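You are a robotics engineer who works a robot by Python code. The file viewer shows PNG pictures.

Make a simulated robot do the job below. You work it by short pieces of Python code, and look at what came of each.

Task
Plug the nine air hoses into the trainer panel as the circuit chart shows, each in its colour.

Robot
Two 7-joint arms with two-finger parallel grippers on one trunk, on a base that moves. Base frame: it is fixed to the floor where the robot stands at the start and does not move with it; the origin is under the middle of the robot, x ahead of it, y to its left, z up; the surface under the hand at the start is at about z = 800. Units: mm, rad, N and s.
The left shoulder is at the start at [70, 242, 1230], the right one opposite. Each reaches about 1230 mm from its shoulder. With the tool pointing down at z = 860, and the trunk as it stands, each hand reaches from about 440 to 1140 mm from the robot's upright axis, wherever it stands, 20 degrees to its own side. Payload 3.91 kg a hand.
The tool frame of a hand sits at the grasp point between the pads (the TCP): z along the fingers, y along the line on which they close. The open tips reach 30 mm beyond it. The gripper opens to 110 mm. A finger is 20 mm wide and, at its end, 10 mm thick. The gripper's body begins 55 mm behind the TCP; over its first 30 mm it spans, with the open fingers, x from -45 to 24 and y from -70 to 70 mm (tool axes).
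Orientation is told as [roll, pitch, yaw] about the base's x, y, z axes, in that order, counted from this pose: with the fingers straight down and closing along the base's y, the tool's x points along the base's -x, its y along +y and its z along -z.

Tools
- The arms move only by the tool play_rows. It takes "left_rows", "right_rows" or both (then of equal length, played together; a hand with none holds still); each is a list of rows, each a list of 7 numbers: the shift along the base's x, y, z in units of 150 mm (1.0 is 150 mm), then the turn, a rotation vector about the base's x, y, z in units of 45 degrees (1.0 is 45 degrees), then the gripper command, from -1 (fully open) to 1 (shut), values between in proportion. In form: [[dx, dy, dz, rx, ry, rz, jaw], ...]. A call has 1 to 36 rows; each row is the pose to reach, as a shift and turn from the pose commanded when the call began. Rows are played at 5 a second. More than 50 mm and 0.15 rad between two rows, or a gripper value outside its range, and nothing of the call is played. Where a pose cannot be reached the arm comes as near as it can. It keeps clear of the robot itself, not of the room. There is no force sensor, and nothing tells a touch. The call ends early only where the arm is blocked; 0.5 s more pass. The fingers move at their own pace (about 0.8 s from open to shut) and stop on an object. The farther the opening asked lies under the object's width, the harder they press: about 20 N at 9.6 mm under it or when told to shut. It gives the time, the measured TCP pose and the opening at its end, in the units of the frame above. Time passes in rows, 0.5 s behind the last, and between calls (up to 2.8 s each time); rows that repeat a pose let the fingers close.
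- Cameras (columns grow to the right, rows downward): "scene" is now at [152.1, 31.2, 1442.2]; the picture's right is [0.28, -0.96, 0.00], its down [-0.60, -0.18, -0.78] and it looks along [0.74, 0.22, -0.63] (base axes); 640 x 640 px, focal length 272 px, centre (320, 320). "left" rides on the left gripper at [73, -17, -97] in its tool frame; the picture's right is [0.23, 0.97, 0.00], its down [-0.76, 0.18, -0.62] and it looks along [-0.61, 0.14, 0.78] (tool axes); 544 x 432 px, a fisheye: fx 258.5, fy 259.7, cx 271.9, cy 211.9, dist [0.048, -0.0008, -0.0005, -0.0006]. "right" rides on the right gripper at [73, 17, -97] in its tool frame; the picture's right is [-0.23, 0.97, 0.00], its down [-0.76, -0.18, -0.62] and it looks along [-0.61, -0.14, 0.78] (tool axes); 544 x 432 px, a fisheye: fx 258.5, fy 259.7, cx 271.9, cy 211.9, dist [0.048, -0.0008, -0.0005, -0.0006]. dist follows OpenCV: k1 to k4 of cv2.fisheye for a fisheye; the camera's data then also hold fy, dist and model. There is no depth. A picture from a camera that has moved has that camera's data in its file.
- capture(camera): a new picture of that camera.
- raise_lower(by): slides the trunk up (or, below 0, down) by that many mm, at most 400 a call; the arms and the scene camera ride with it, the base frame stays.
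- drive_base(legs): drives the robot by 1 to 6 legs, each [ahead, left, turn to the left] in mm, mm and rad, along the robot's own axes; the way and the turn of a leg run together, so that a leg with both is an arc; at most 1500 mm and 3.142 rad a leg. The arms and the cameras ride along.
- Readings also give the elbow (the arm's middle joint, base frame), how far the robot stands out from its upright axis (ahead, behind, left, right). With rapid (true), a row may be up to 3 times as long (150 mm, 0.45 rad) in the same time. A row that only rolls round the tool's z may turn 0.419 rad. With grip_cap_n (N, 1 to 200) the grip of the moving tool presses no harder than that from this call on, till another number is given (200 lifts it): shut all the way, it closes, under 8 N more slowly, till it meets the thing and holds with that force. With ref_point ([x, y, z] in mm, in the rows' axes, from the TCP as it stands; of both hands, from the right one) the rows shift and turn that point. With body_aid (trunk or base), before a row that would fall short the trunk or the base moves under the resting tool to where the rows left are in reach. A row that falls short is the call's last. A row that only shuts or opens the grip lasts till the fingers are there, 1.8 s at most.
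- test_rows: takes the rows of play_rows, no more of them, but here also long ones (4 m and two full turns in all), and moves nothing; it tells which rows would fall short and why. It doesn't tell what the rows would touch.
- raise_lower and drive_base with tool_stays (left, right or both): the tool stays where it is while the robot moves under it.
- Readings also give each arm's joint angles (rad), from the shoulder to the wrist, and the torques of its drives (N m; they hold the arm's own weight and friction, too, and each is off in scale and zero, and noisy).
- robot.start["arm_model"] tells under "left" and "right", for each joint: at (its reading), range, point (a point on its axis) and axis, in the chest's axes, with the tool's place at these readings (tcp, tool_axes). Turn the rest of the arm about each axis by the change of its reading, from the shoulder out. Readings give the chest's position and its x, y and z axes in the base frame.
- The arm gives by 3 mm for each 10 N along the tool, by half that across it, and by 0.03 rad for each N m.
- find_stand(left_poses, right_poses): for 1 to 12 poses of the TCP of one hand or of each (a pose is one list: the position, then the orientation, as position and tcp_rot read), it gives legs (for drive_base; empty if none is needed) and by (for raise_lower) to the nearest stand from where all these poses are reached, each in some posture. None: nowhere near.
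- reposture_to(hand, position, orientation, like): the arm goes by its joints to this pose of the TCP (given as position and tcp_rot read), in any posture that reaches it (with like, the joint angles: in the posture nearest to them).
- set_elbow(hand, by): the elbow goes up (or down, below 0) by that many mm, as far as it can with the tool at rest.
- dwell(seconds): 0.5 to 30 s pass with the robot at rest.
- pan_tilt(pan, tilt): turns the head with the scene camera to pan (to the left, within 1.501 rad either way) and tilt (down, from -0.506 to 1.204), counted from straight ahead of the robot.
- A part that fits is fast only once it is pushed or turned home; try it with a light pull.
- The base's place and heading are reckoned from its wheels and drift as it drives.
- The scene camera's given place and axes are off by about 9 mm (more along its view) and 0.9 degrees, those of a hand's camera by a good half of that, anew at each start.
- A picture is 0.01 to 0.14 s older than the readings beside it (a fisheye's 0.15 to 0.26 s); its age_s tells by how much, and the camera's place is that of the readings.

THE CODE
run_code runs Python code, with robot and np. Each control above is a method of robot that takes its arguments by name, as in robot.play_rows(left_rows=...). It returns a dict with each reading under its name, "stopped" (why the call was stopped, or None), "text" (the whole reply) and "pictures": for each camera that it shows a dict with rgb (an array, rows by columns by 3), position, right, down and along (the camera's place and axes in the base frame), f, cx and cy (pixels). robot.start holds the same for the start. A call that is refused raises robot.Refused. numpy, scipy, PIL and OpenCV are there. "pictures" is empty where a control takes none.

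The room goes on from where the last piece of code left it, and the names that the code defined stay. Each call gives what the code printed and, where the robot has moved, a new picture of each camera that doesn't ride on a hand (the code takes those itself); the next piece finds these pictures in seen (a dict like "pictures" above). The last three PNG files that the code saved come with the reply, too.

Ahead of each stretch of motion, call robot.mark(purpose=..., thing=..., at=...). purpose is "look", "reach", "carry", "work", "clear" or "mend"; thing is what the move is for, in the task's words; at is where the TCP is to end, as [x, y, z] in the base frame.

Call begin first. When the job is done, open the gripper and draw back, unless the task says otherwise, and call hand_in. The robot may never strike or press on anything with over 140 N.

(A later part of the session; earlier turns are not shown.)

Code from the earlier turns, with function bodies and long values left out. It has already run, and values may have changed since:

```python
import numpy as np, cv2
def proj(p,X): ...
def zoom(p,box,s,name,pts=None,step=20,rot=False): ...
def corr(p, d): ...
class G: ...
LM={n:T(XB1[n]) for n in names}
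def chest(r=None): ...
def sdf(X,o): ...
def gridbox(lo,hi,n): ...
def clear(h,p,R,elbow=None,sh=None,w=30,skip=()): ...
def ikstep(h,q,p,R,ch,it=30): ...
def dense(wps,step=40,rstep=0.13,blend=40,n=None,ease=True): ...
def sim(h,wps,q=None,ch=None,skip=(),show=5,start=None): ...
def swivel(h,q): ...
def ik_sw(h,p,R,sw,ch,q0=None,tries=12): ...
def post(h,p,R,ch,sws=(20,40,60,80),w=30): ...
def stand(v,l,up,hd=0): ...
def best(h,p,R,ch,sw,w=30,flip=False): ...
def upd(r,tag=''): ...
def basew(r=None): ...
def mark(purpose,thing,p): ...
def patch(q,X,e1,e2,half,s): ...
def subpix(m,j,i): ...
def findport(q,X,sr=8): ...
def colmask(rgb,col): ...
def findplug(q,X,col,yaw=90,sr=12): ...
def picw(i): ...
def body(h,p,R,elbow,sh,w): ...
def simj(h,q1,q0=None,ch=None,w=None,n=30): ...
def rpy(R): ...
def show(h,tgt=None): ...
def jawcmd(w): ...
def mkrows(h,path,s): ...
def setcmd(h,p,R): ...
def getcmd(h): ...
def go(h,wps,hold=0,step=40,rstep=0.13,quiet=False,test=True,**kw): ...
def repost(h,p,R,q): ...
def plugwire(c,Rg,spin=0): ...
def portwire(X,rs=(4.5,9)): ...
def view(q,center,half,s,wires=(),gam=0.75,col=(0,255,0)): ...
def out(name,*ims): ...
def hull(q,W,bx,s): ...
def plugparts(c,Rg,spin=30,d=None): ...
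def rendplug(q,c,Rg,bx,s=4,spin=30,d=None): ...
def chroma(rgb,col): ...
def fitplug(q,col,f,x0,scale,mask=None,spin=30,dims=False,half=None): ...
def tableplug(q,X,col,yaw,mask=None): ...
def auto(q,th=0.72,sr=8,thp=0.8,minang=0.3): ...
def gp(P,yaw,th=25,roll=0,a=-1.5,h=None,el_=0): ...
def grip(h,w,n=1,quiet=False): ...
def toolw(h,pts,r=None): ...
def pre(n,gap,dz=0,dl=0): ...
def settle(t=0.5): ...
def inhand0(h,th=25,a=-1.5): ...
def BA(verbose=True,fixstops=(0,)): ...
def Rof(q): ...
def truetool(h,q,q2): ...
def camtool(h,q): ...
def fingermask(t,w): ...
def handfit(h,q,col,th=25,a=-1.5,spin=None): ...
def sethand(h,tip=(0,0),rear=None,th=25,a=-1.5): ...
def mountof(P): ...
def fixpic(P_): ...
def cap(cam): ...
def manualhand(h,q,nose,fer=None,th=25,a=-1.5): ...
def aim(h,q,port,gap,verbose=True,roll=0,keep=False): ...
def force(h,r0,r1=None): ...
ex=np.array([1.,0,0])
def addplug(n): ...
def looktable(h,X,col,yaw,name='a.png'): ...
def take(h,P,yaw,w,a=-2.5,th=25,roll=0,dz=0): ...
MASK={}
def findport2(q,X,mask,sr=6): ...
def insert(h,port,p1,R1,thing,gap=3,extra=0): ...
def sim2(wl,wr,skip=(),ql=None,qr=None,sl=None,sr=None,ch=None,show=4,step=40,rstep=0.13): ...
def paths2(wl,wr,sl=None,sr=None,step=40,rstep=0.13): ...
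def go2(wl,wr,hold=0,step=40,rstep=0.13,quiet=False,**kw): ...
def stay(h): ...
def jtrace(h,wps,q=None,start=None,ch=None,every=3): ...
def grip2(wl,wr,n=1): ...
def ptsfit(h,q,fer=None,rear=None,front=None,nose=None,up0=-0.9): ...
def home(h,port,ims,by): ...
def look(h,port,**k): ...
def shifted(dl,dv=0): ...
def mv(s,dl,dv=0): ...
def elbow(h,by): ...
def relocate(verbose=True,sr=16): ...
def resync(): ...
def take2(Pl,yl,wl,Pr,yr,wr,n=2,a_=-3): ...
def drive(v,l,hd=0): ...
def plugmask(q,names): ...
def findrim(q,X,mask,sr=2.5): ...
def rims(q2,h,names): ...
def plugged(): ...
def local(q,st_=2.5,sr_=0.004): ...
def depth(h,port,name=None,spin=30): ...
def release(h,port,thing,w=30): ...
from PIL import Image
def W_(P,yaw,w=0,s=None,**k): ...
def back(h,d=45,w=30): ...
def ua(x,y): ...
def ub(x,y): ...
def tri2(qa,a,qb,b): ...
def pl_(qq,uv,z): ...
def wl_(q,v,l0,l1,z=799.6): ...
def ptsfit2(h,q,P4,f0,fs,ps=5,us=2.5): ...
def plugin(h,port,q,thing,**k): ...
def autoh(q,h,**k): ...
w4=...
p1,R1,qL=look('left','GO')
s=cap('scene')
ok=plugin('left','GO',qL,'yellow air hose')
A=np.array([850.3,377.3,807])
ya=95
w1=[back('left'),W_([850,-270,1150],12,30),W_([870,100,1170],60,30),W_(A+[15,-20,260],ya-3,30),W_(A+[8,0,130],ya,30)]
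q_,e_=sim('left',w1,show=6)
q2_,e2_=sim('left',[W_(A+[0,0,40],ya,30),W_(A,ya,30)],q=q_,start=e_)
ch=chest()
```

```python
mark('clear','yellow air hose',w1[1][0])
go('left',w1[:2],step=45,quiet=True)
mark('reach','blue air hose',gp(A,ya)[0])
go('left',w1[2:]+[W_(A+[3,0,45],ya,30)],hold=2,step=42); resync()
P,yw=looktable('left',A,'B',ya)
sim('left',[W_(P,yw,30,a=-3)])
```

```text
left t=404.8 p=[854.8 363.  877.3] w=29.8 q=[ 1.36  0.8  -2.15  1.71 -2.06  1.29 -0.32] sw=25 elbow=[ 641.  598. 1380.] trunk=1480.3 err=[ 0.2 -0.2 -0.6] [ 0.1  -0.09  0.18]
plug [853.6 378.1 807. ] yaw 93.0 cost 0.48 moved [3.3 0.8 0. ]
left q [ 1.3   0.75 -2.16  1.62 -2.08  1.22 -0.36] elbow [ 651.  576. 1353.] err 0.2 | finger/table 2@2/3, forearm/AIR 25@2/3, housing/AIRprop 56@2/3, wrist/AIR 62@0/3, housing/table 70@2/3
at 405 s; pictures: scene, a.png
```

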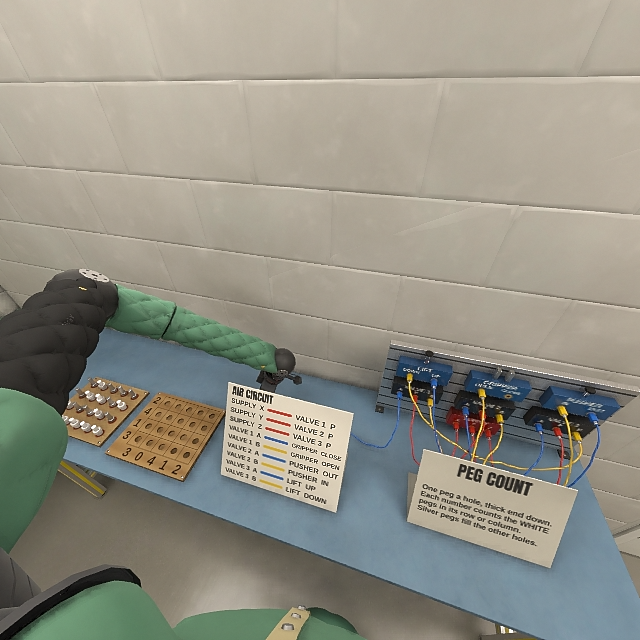

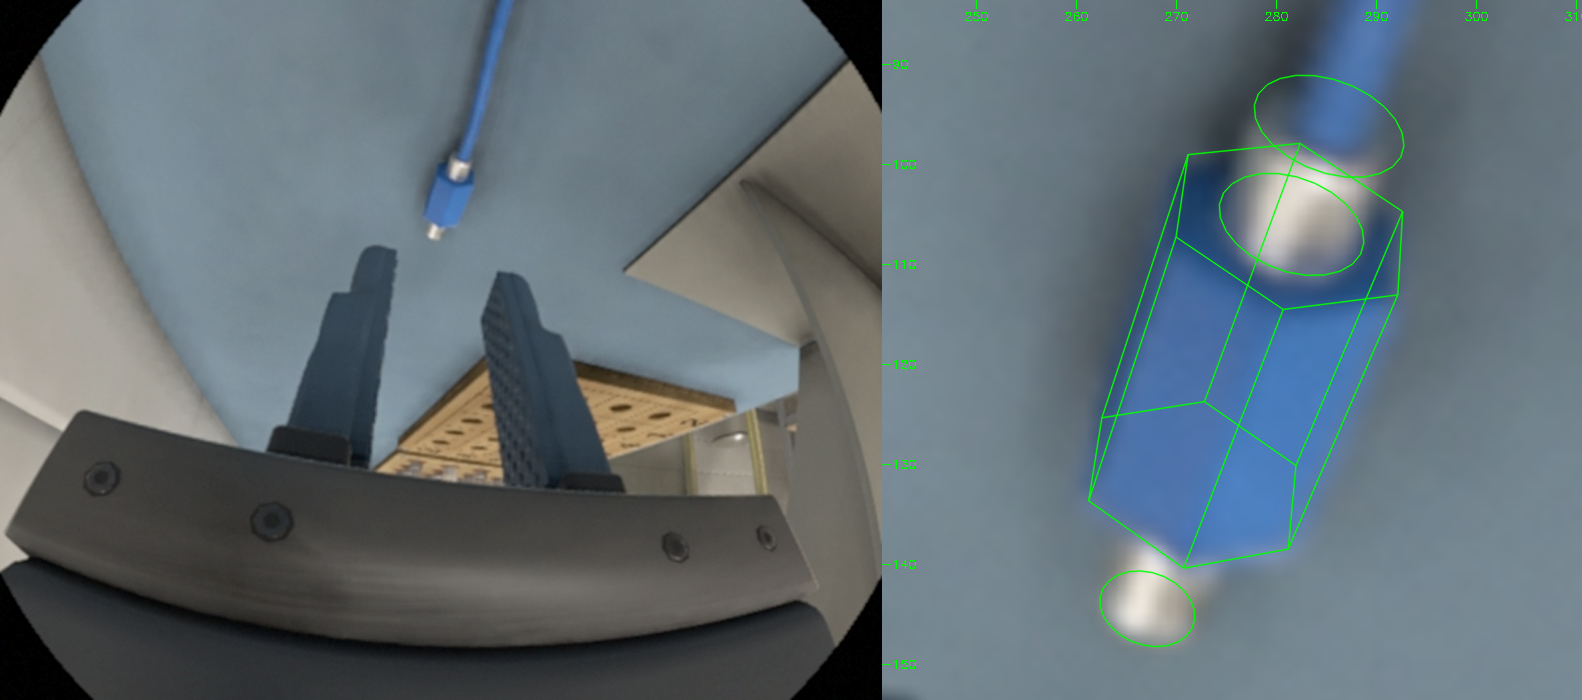

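```python
elbow('left',45); resync()
P,yw=looktable('left',P,'B',yw)
q_,e_=sim('left',[W_(P,yw,30,a=-3)])
take('left',P,yw,30,a=-3,dz=0.5)
w2=[W_(P+[8,-15,110],yw),W_([868,290,1080],85),W_([868,60,1250],65),W_([868,-170,1360],48),W_([868,-365,1350],42),W_([866,-375,1170],36),W_(pre('GC',34,55),8),W_(pre('GC',24),0),W_(pre('GC',11,0,1),0,s=.5)]
sim('left',w2,show=8); jtrace('left',w2,every=4)
F0=LM['1A']+[-31,0,0]
print([round(np.linalg.norm(x[0]+30*x[1][:,2]-F0)) for x in w2])
```

```text
left t=405.9 p=[856.2 364.4 876.6] w=29.8 q=[ 1.48  0.73 -2.33  1.71 -1.98  1.19 -0.27] sw=34 elbow=[ 669.  575. 1418.] trunk=1478.1 err=[ 1.7  1.2 -1.3] [ 0.1  -0.09  0.18]
plug [854.3 380.1 807. ] yaw 93.4 cost 0.51 moved [0.7 2.  0. ]
left q [ 1.41  0.69 -2.34  1.61 -2.    1.13 -0.3 ] elbow [ 678.  552. 1387.] err 0.2 | finger/table 2@2/3, forearm/AIR 36@2/3, housing/AIRprop 57@2/3, wrist/AIR 63@0/3, housing/table 70@2/3
left t=406.8 p=[855.3 364.6 834.3] w=29.8 q=[ 1.33  0.75 -2.19  1.64 -2.08  1.23 -0.33] sw=28 elbow=[ 651.  586. 1357.] trunk=1478.2 err=[0.1 0.2 0.9] [0.03 0.11 0.42]
left t=407.5 p=[854.8 364.3 834.4] w=14.8 q=[ 1.33  0.75 -2.19  1.64 -2.08  1.23 -0.34] sw=28 elbow=[ 651.  584. 1362.] trunk=1478.0 err=[-0.4 -0.1  1. ] [ 0.26  0.12 -0.21]
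left q [ 1.56 -0.23 -2.04  1.38 -1.97  1.16 -1.34] elbow [ 771.   71. 1457.] err 0.3 | finger/table 24@0/72, finger/top 26@71/72, housing/gadget 34@71/72, forearm/AIR 38@0/72, finger/gadget 47@71/72, finger/plugGO 49@71/72, finger/valve 55@71/72, housing/top 55@71/72
0 [858. 360. 873.] [ 1.37  0.77 -2.18  1.68 -2.05  1.26 -0.35] 27 0
4 [ 865.  314. 1023.] [ 1.56  0.82 -2.13  1.88 -1.96  1.43 -0.39] 22 0
8 [ 866.  221. 1147.] [ 1.7   0.74 -2.05  2.   -1.85  1.56 -0.44] 18 0
12 [ 863.   93. 1242.] [ 1.78  0.55 -1.95  2.01 -1.73  1.64 -0.49] 18 0
16 [ 861.  -45. 1320.] [ 1.84  0.33 -1.84  1.91 -1.63  1.68 -0.58] 18 0
20 [ 858. -189. 1385.] [ 1.88  0.1  -1.74  1.72 -1.57  1.71 -0.73] 19 0
24 [ 858. -349. 1377.] [ 1.85 -0.19 -1.73  1.42 -1.58  1.7  -0.83] 20 0
28 [ 855. -381. 1242.] [ 1.72 -0.26 -1.84  1.37 -1.7   1.57 -0.85] 20 0
32 [ 853. -381. 1138.] [ 1.63 -0.25 -1.96  1.42 -1.87  1.35 -1.11] 21 0
[462, 409, 344, 424, 489, 361, 321, 299, 297]
at 408 s; pictures: scene, a.png
```

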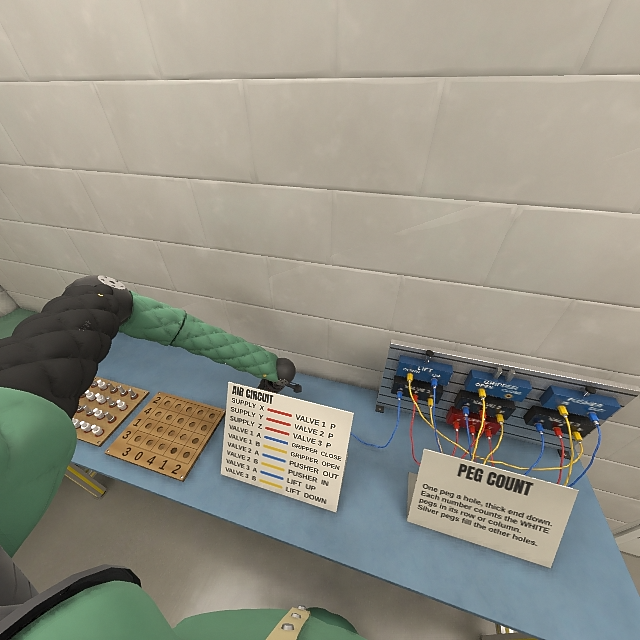

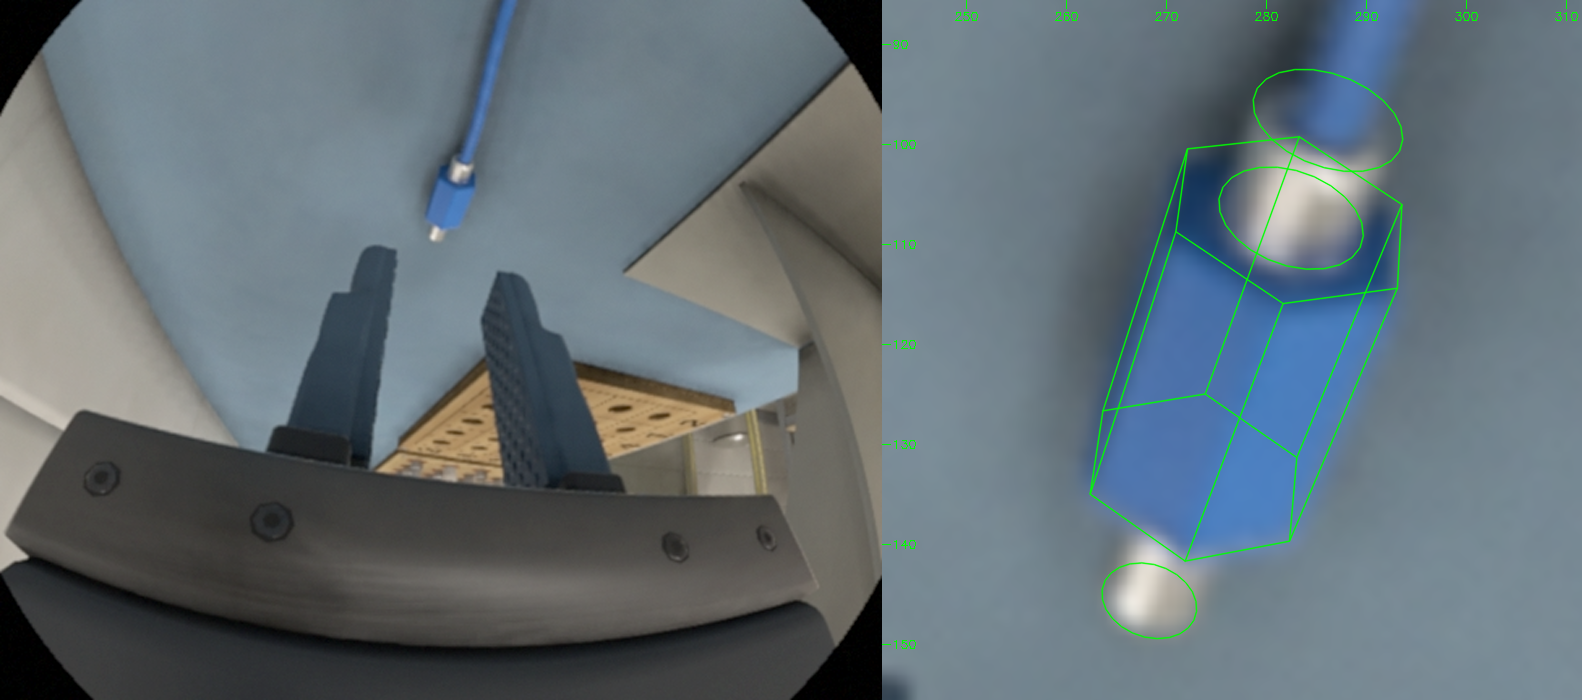

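```python
w2=[W_(P+[8,-10,110],yw),W_([868,310,1090],85),W_([868,150,1290],68),W_([868,-110,1390],52),W_([868,-360,1340],42),W_([866,-375,1170],36),W_(pre('GC',34,55),8),W_(pre('GC',24),0),W_(pre('GC',11,0,1),0,s=.5)]
sim('left',w2,show=5)
mark('carry','blue air hose',w2[-1][0])
go('left',w2[:6],step=42)
s=cap('scene'); zoom(s,(340,300,640,570),4,'c.png');
```

```text
left q [ 1.57 -0.24 -2.05  1.38 -1.95  1.15 -1.33] elbow [ 771.   68. 1461.] err 0.3 | finger/table 24@0/74, finger/top 26@73/74, housing/gadget 34@73/74, forearm/AIR 38@0/74, finger/gadget 47@73/74
left t=414.8 p=[ 853.1 -383.3 1193.5] w=14.8 q=[ 1.68 -0.27 -1.89  1.38 -1.74  1.53 -0.84] sw=20 elbow=[ 762.   58. 1522.] trunk=1477.7 err=[-1.4  0.  -2.4] [-0.02 -0.06 -0.04]
at 415 s; pictures: scene, c.png
```

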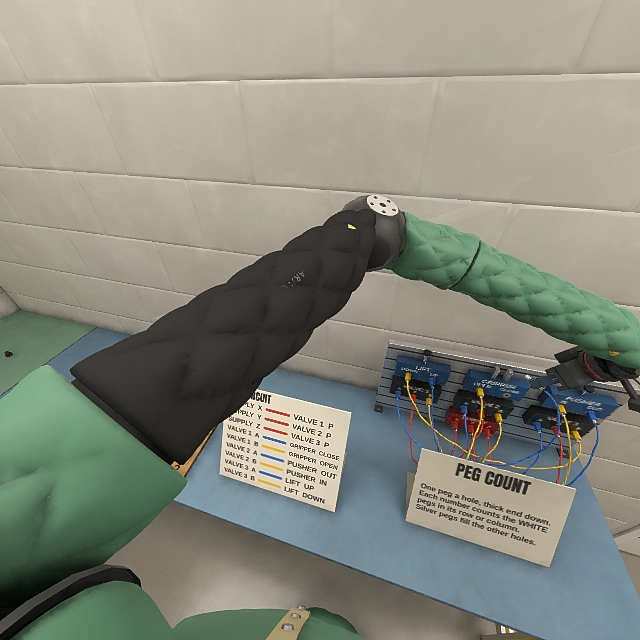

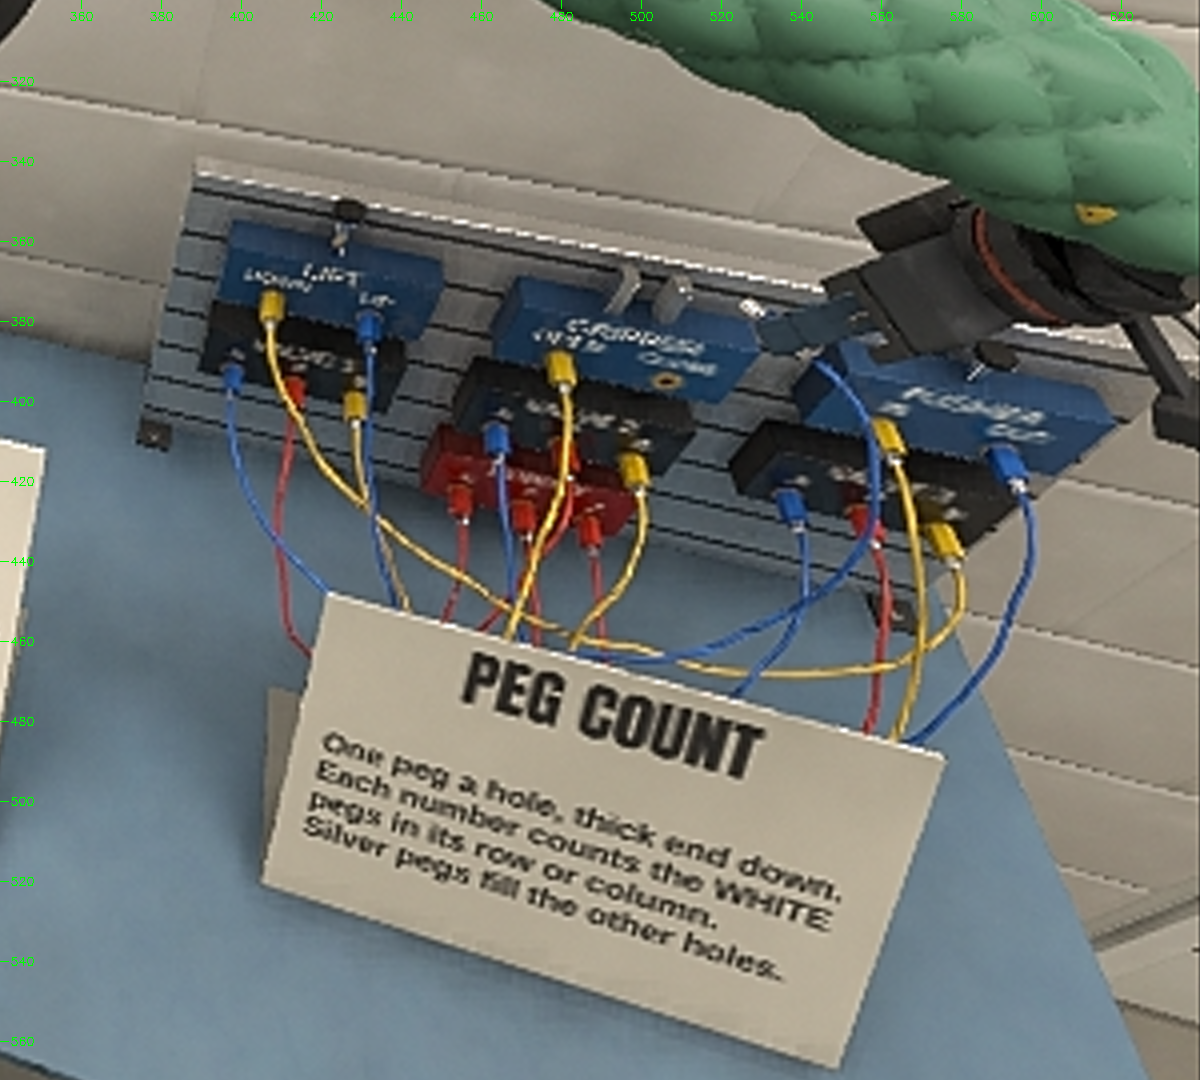

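```python
go('left',w2[6:],hold=3,step=34); resync()
sethand('left',(0.2,-0.6),a=-3.)
p1,R1,qL=look('left','GC')
```

```text
left t=417.1 p=[ 873.7 -377.7 1062.5] w=14.8 q=[ 1.57 -0.23 -2.04  1.41 -1.97  1.17 -1.31] sw=22 elbow=[ 771.   80. 1464.] trunk=1477.2 err=[-1.6  0.1 -0.8] [ 0.05  0.13 -0.09]
left 208 GC:0.98/0.3[1.4 0.9]
rims ['2P', '3A', '2A', 'PI', '2B', 'GO']
7 ports rms 0.11; seen-cmd [-3.1 -1.6  0.5] [0.2 0.3 0.1]; tip-port [-12.8  -0.3  -0.3]; axis deg [ 0.1 -0.3]
at 417 s; pictures: scene, a.png
```

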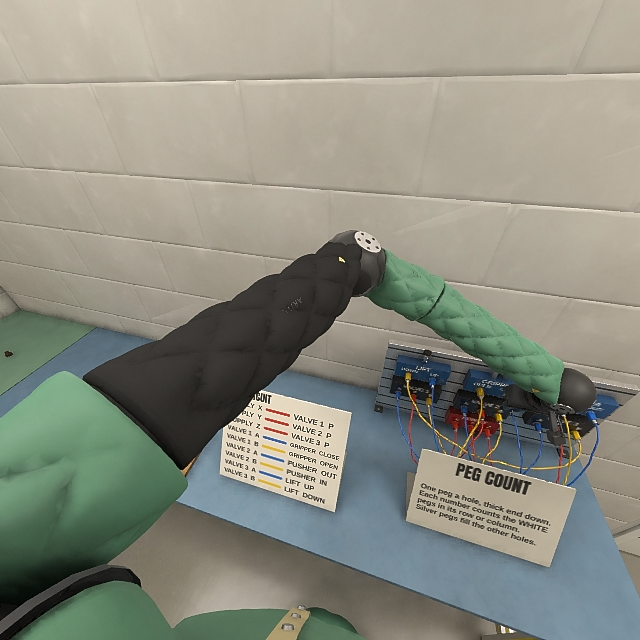

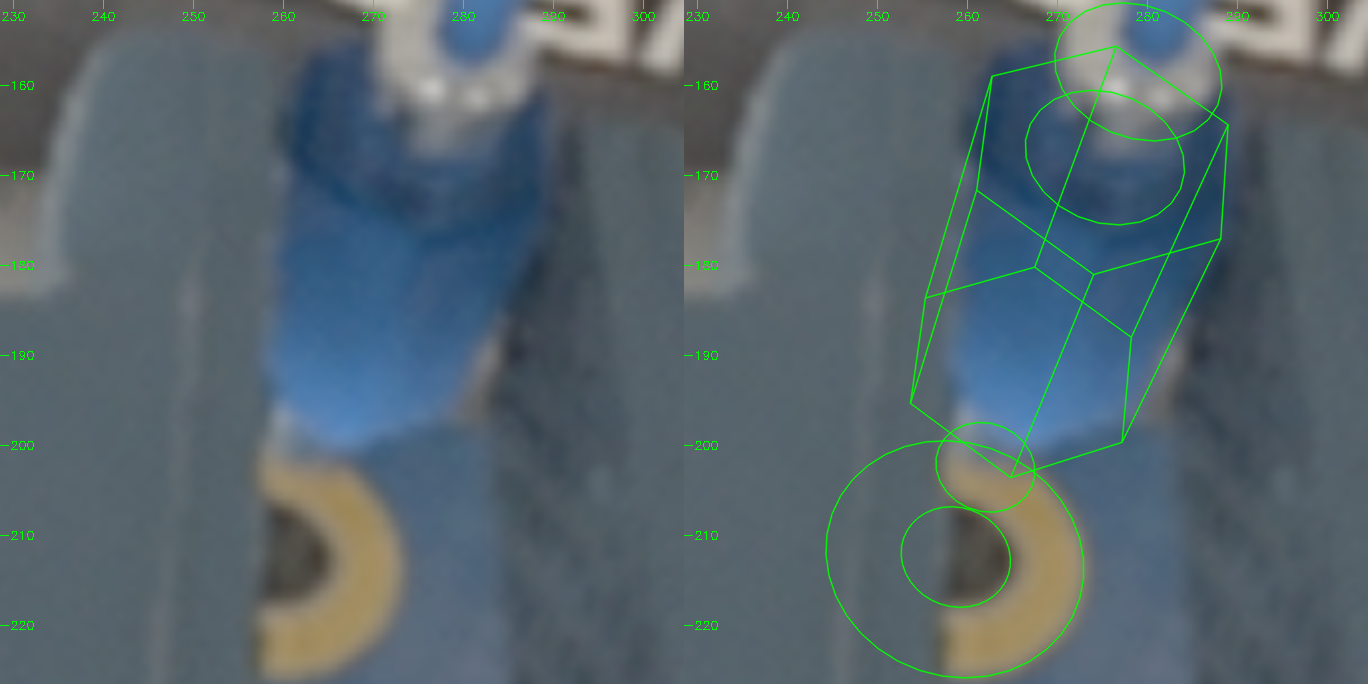

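```python
h='left'
ptsfit(h,qL,(278.6,163.2),(275.2,177.6),(266.3,200.8),None,up0=-1.7)
p1,R1,qL=look(h,'GC',q=qL,spin=G.spin,gap=3)
mark('work','blue air hose',p1+17*ex)
go(h,[(p1,R1,0)],step=5,hold=3,quiet=True)
p1,R1,qL=look(h,'GC',spin=G.spin,gap=3,keep=True)
q2=local(qL); print(findport2(q2,LM['GC'],MASK[h],4), proj(q2,LM['GC']))
```

```text
fwd,side,up,yaw,pitch,spin [ 2.1  0.1 -1.7  0.3 -0.5 -2.9] cost 0.3
left 208 GC:0.98/0.3[1.4 0.9]
rims ['2P', '3A', '2A', 'PI', '2B', 'GO']
7 ports rms 0.11; seen-cmd [-3.1 -1.6  0.5] [0.2 0.3 0.1]; tip-port [-13.7  -0.2  -1.6]; axis deg [ 0.4 -0.8]
left 209 
rims ['1B', 'Y', '2P', '3A', '2A', 'PI', '2B', 'GO']
8 ports rms 0.11; seen-cmd [-2.6 -1.3 -0.4] [0.3 0.1 0.4]; tip-port [-2.4  0.5 -0.8]; axis deg [0.  0.2]
(array([261.4455773 , 202.20100261]), 0.9885822980645761, array([ 924.44723978, -378.57074753, 1037.09584391]), np.float64(0.20785699314959846)) [260.89771153 202.53958784]
at 419 s; pictures: scene, a.png
```

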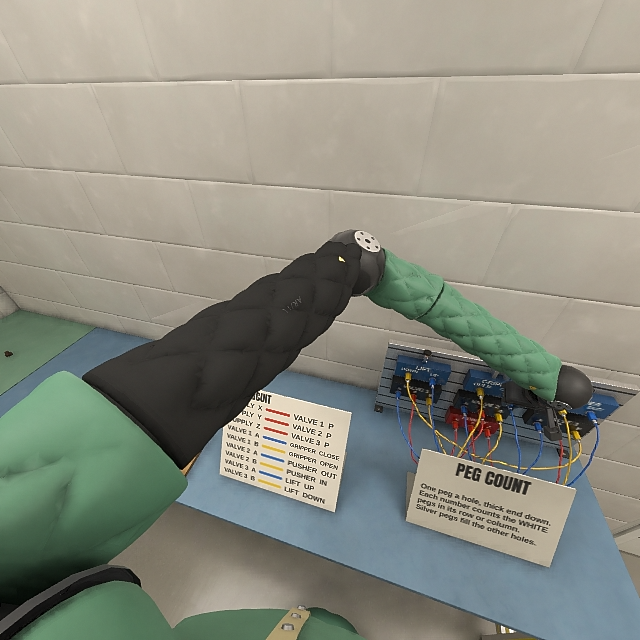

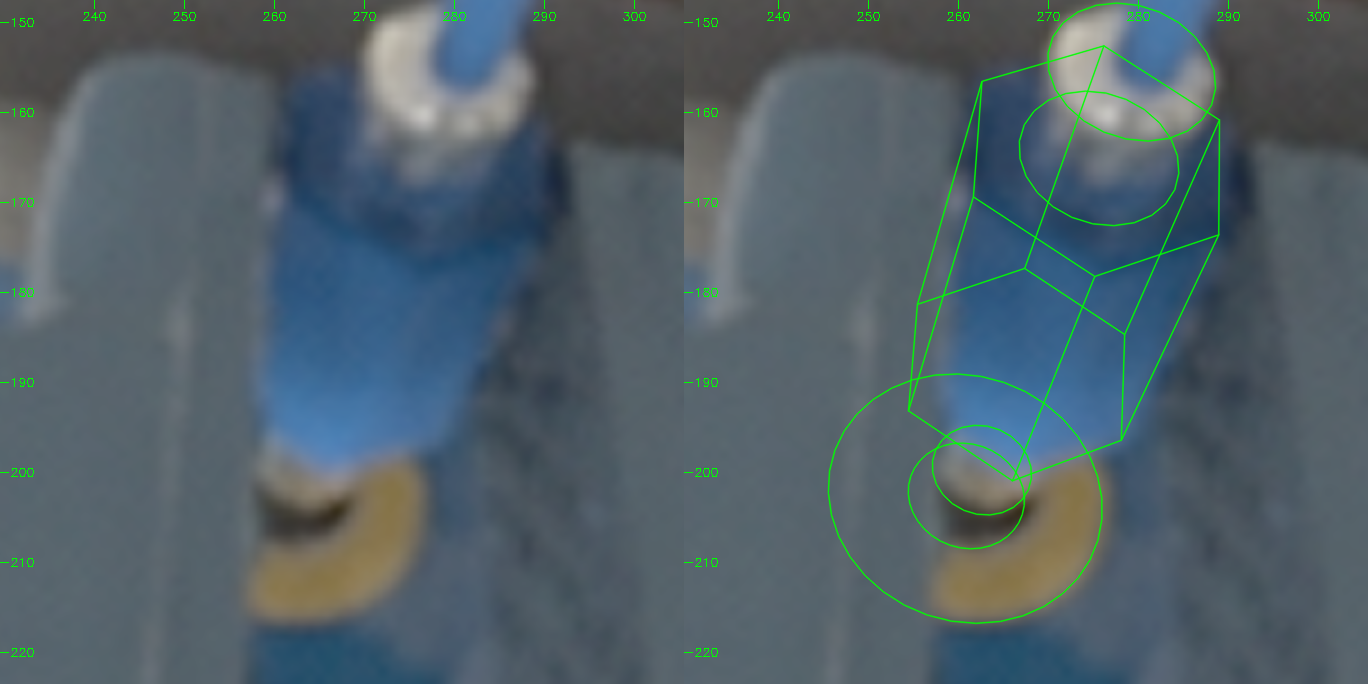

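```python
ok=insert('left','GC',p1+[0,0.2,0],R1,'blue air hose'); print(ok)
```

```text
9 ports rms 0.09; seen-cmd [-5.6 -1.3 -0.3] [0.3 0.4 0.3]; tip-port [ 5.9  0.1 -0. ]; axis deg [-0.1 -0.1]
  force [ 7.5 -0.7 -1. ]
7 ports rms 0.08; seen-cmd [-7.6 -1.2 -0.3] [0.2 0.9 0.2]; tip-port [15.1  0.1 -0.4]; axis deg [-0.2 -0.6]
  force [19.5 -5.2 -0.3]
5 ports rms 0.09; seen-cmd [-1.2 -0.8 -0.8] [-0.2 -0.1  0. ]; tip-port [14.9  0.3 -0.2]; axis deg [-0.3  0.4]
  pull [-2.6  4.3 -0.1] moved -0.19 w 14.7
True
at 423 s; pictures: scene, a.png
```

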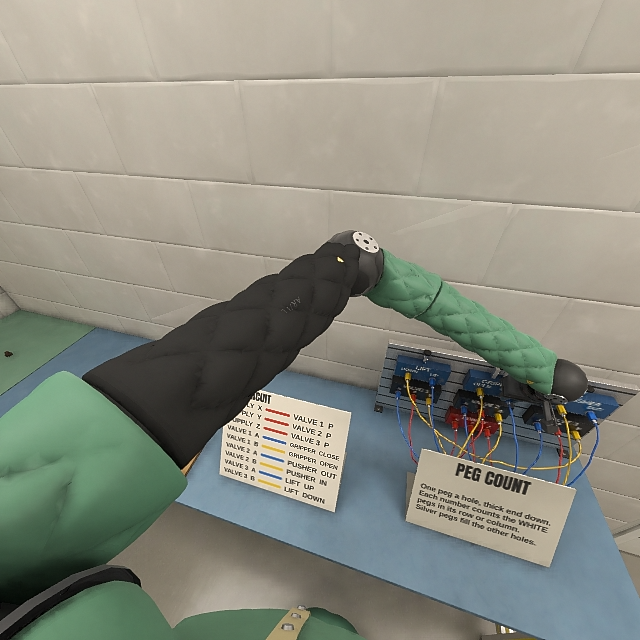

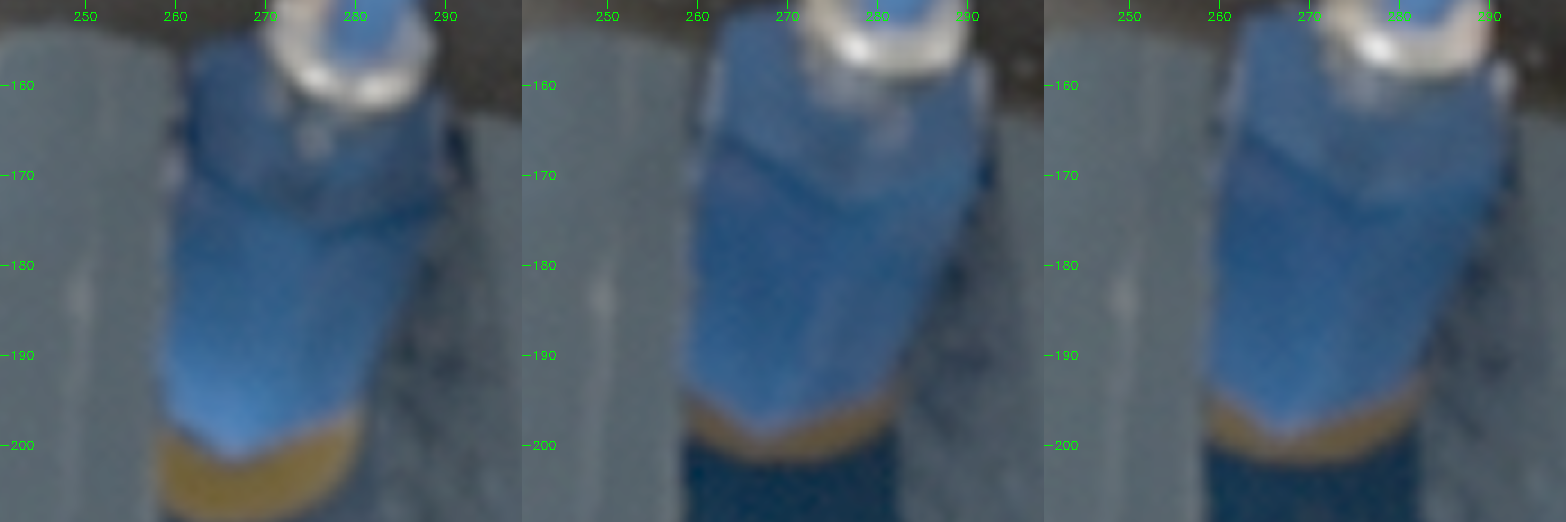

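```python
release('left','GC','blue air hose')
i=len(G.pics)-1
ids=[k for k,p in enumerate(G.pics) if p['cam']=='left']
ims=[]
for k,n in((127,'LU'),(152,'2A'),(i,'GC')):
    q=picw(k); print(k,G.pics[k]['cam'],np.round(q['position']))
    ims.append(view(q,(268,192),24,11,gam=0.55))
out('a.png',*ims)
```

```text
rims ['3P', '3A', 'PI', '2B', 'GO', 'GC'] ports []
127 left [ 801. -190. 1109.]
152 left [ 802. -310. 1014.]
213 left [ 807. -390. 1111.]
at 424 s; pictures: scene, c.png, a.png
```

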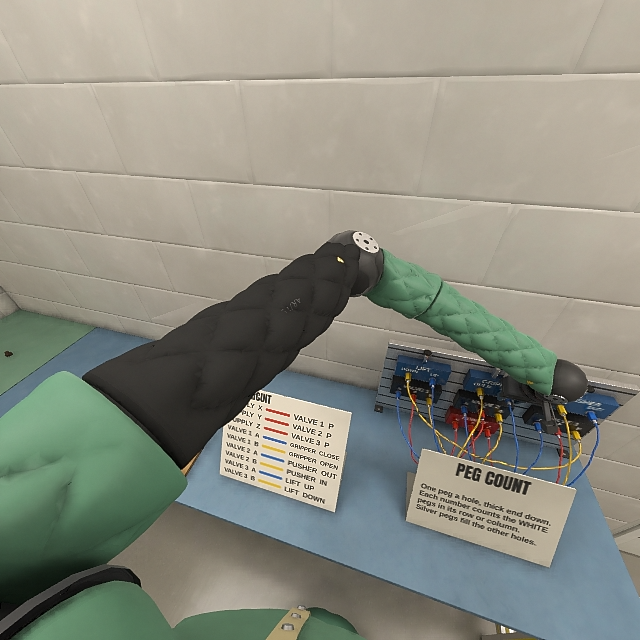

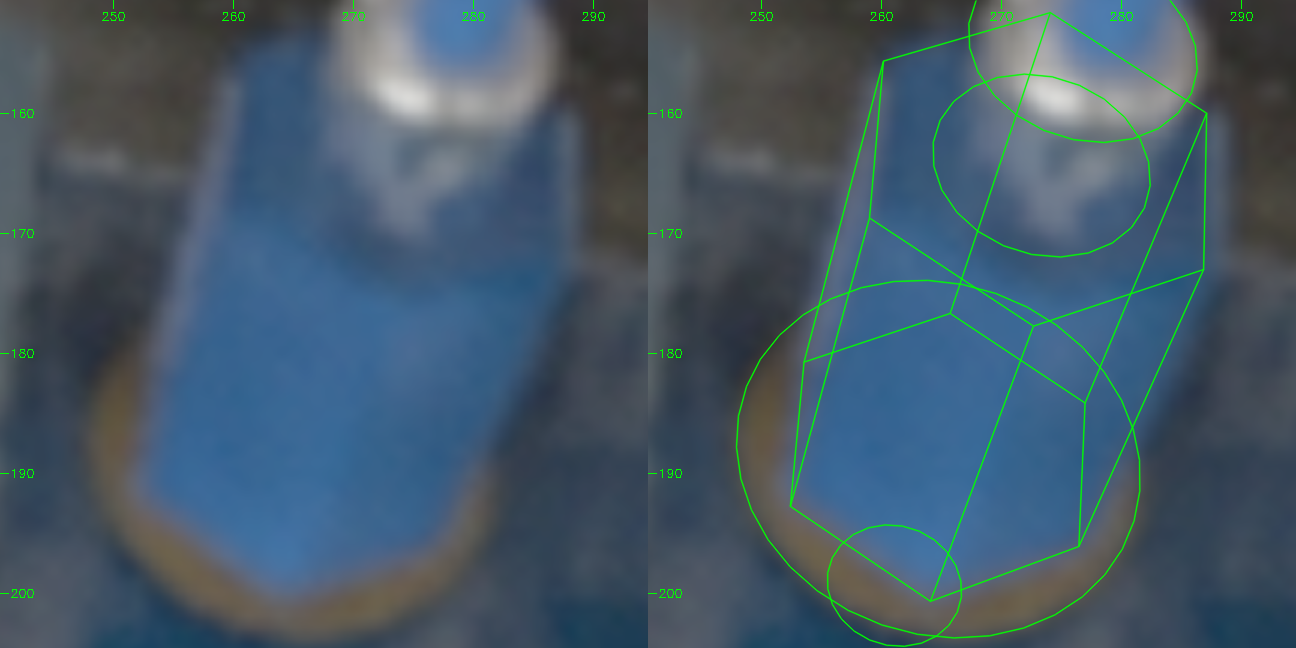

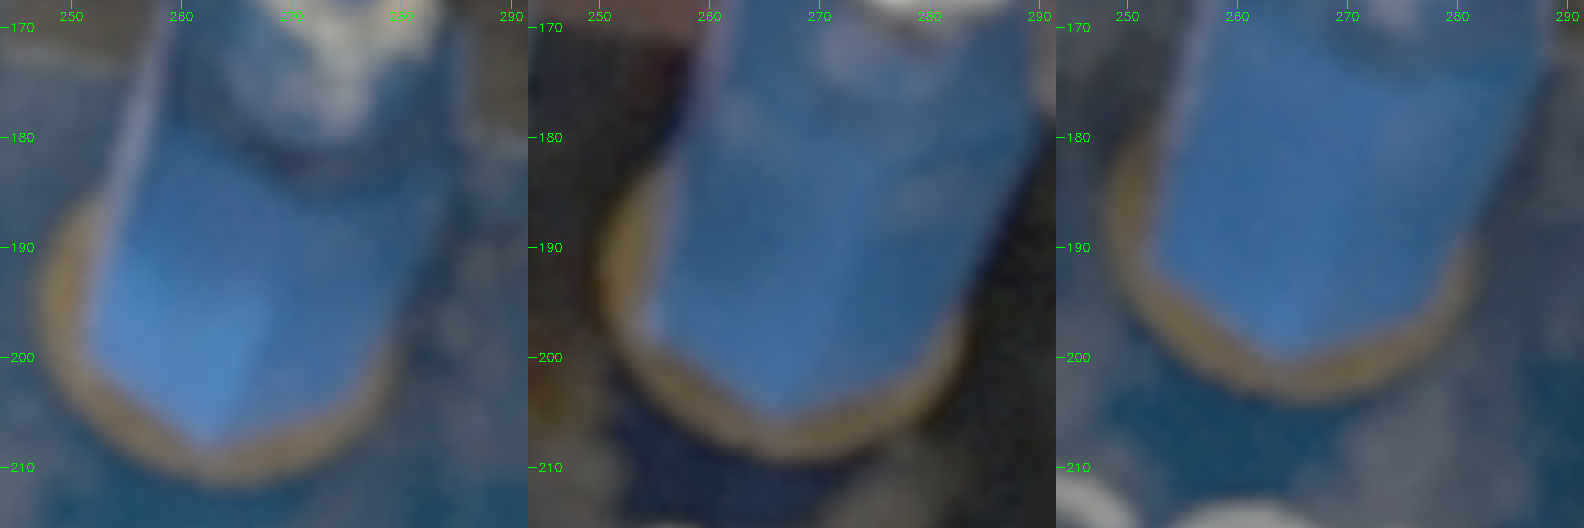

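```python
w5=[back('left'),W_([825,-350,1160],3,50),W_([740,-190,1200],0,110)]
sim('left',w5,show=4)
mark('clear','blue air hose',w5[-1][0])
go('left',w5,hold=1,step=40)
s=cap('scene'); ql=cap('left'); qr=cap('right')
zoom(s,(360,320,640,520),5,'a.png')
def big(q,box,sc): return zoom(np.clip(255*(q['rgb']/255.)**0.75,0,255).astype(np.uint8),box,sc,None,step=50)[::-1,::-1]
out('b.png',big(ql,(0,0,544,260),2.8)); out('c.png',big(qr,(250,0,544,220),4.5))
```

```text
left q [ 1.83  0.11 -1.95  2.12 -1.94  1.33 -1.05] elbow [ 780.  244. 1609.] err 0.3 | finger/plugGC 8@0/18, finger/top 8@0/18, finger/gadget 22@1/18, housing/gadget 24@0/18
left t=427.1 p=[ 725.4 -188.2 1225.4] w=110.1 q=[ 1.84  0.09 -1.94  2.12 -1.93  1.35 -1.03] sw=24 elbow=[ 780.  251. 1608.] trunk=1477.3 err=[-0.5  1.8 -0.5] [ 0.16 -0.04  0.3 ]
at 427 s; pictures: scene, a.png, b.png, c.png
```

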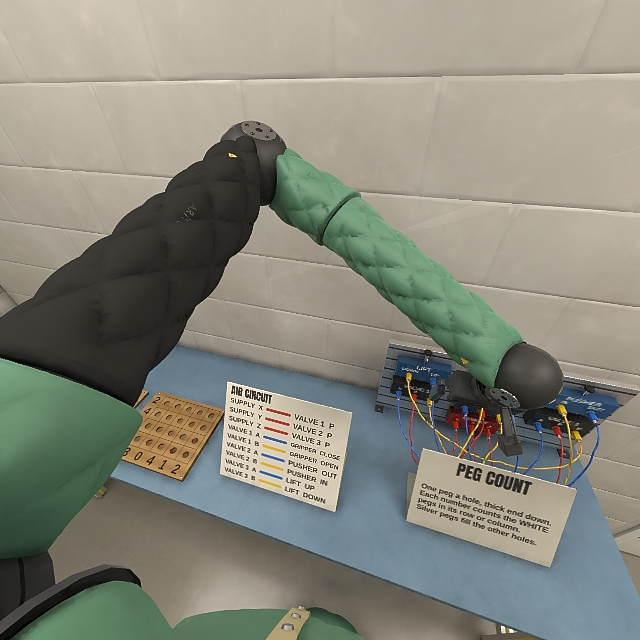

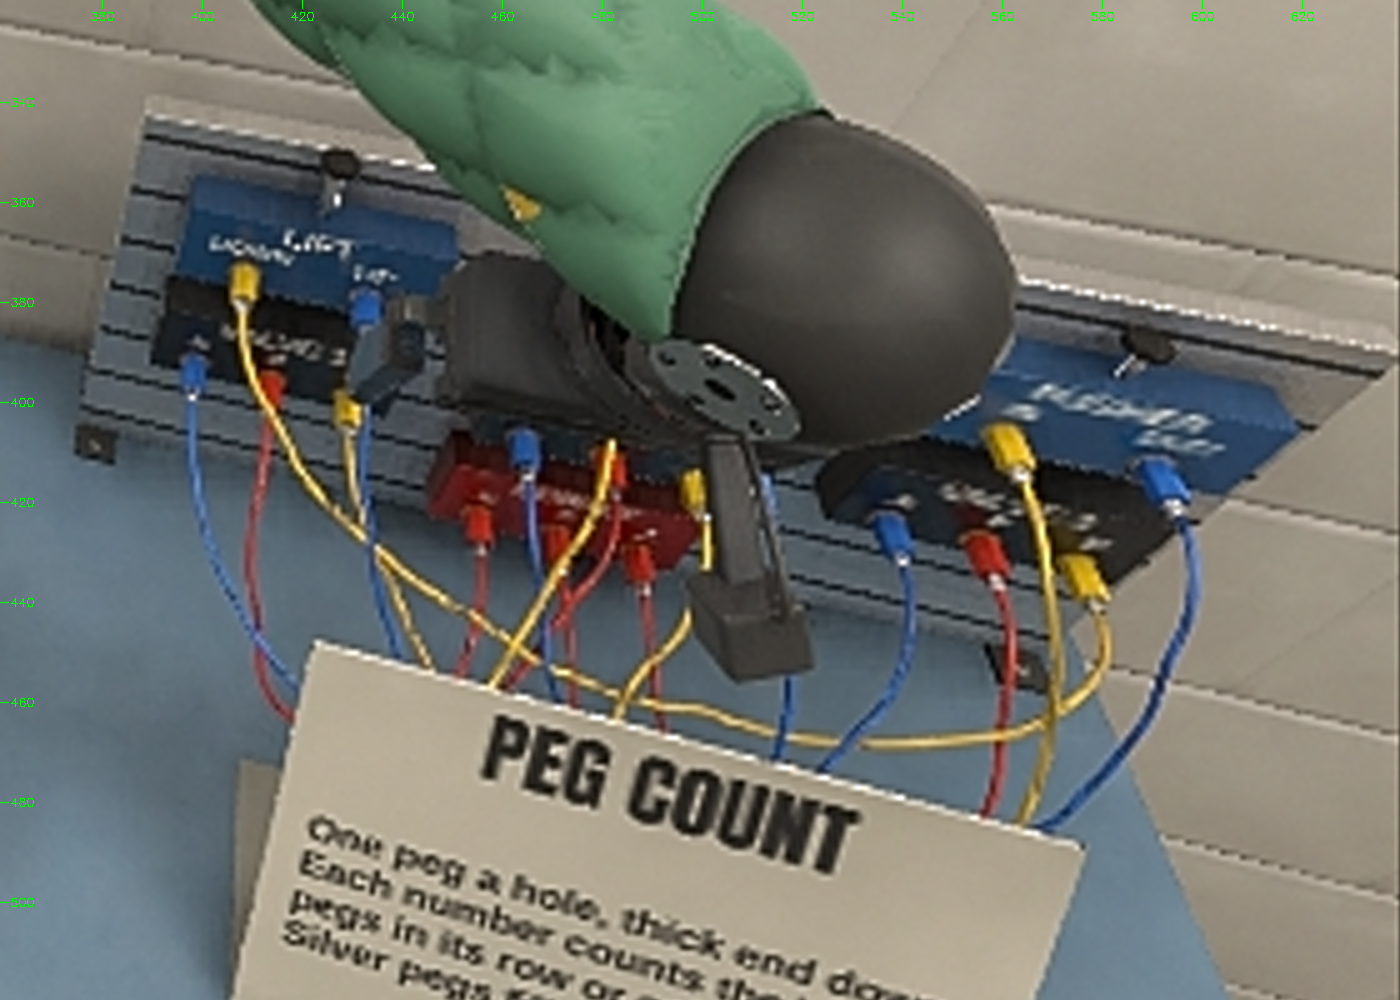

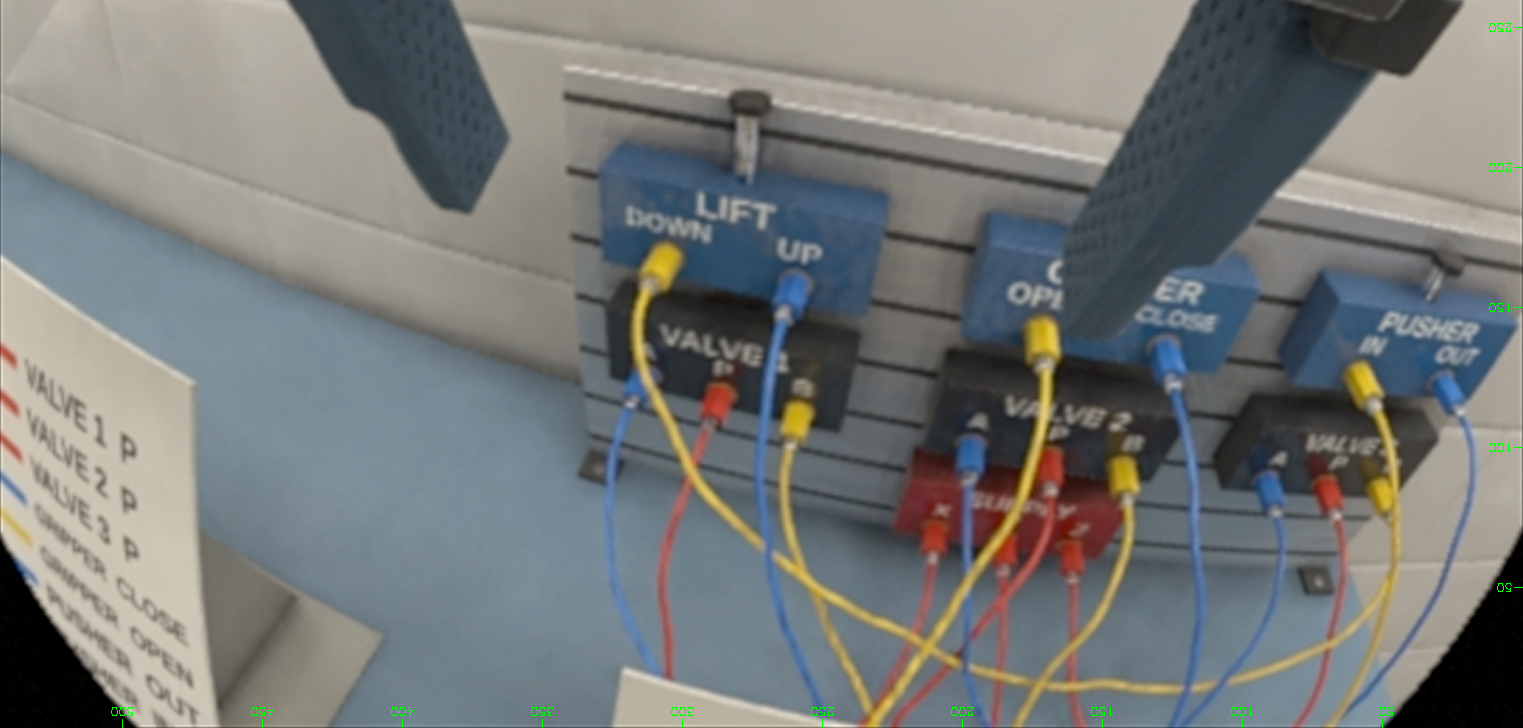

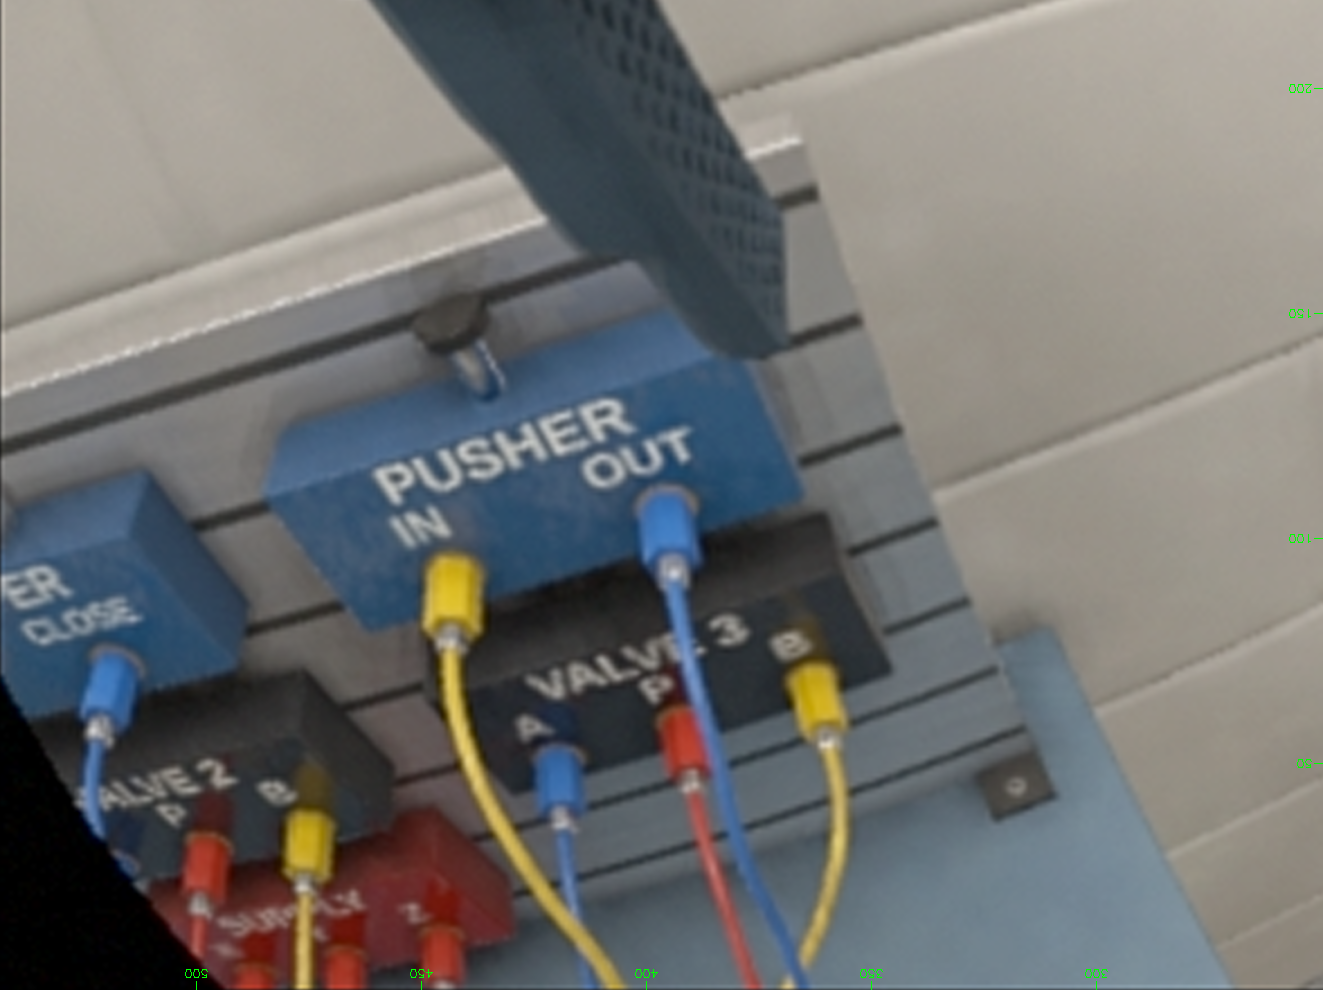

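```python
def fitall(q,h):
    M0=MASK[h]; MASK[h]=np.ones_like(M0)
    try:
        P_=G.pics[q['id']]; P_['obs'].clear(); bs=(-1,{})
        for dl in(-4,-2,0,2,4):
            for dz in(-3,0,3):
                o=rims(corr(q,np.array([-2,dl,dz,0,0,0.])),h,plugged()); sc=sum(f[1] for f in o.values())
                if sc>bs[0]: bs=(sc,o)
        P_['rims']={n:tuple(f[0]) for n,f in bs[1].items()}
        for _ in range(2): P_['rims']={n:tuple(f[0]) for n,f in rims(local(q),h,plugged()).items()}
        print(h,list(P_['rims'])); return local(q)
    finally: MASK[h]=M0
qa=fitall(ql,'left'); qb=fitall(qr,'right'); print(len(plugged()),plugged())
def tile(q,n):
    im=view(q,proj(q,LM[n]-12*ex),17,7,plugwire(LM[n]-11.25*ex,np.eye(3),30)[:2]+portwire(LM[n],(9.2,)),gam=0.7)[::-1,::-1].copy()
    cv2.putText(im,n,(5,20),0,0.7,(255,255,255),2); return im
rows=[[tile(qa,n) for n in('LD','LU','GO','GC')]+[tile(qb,n) for n in('PI','PO')],
      [tile(qa,n) for n in('1A','1P','1B','2A','2P','2B')],
      [tile(qb,n) for n in('3A','3P','3B')]+[tile(qa,n) for n in('X','Y','Z')]]
Image.fromarray(np.vstack([np.hstack(r) for r in rows])).save('a.png')
pts=np.array([proj(s,LM[n]) for n in['pegTL','pegTR','pegBL','pegBR','airTR','airBR','airTL','airBL']])
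zoom(s,(100,340,640,600),2.6,'b.png',pts=pts);
```

```text
left []
right []
18 ['1A', '3P', 'Z', '1P', 'X', '1B', 'Y', '2P', '3B', 'LD', '3A', 'LU', 'PO', '2A', 'PI', '2B', 'GO', 'GC']
at 427 s; pictures: a.png, b.png
```

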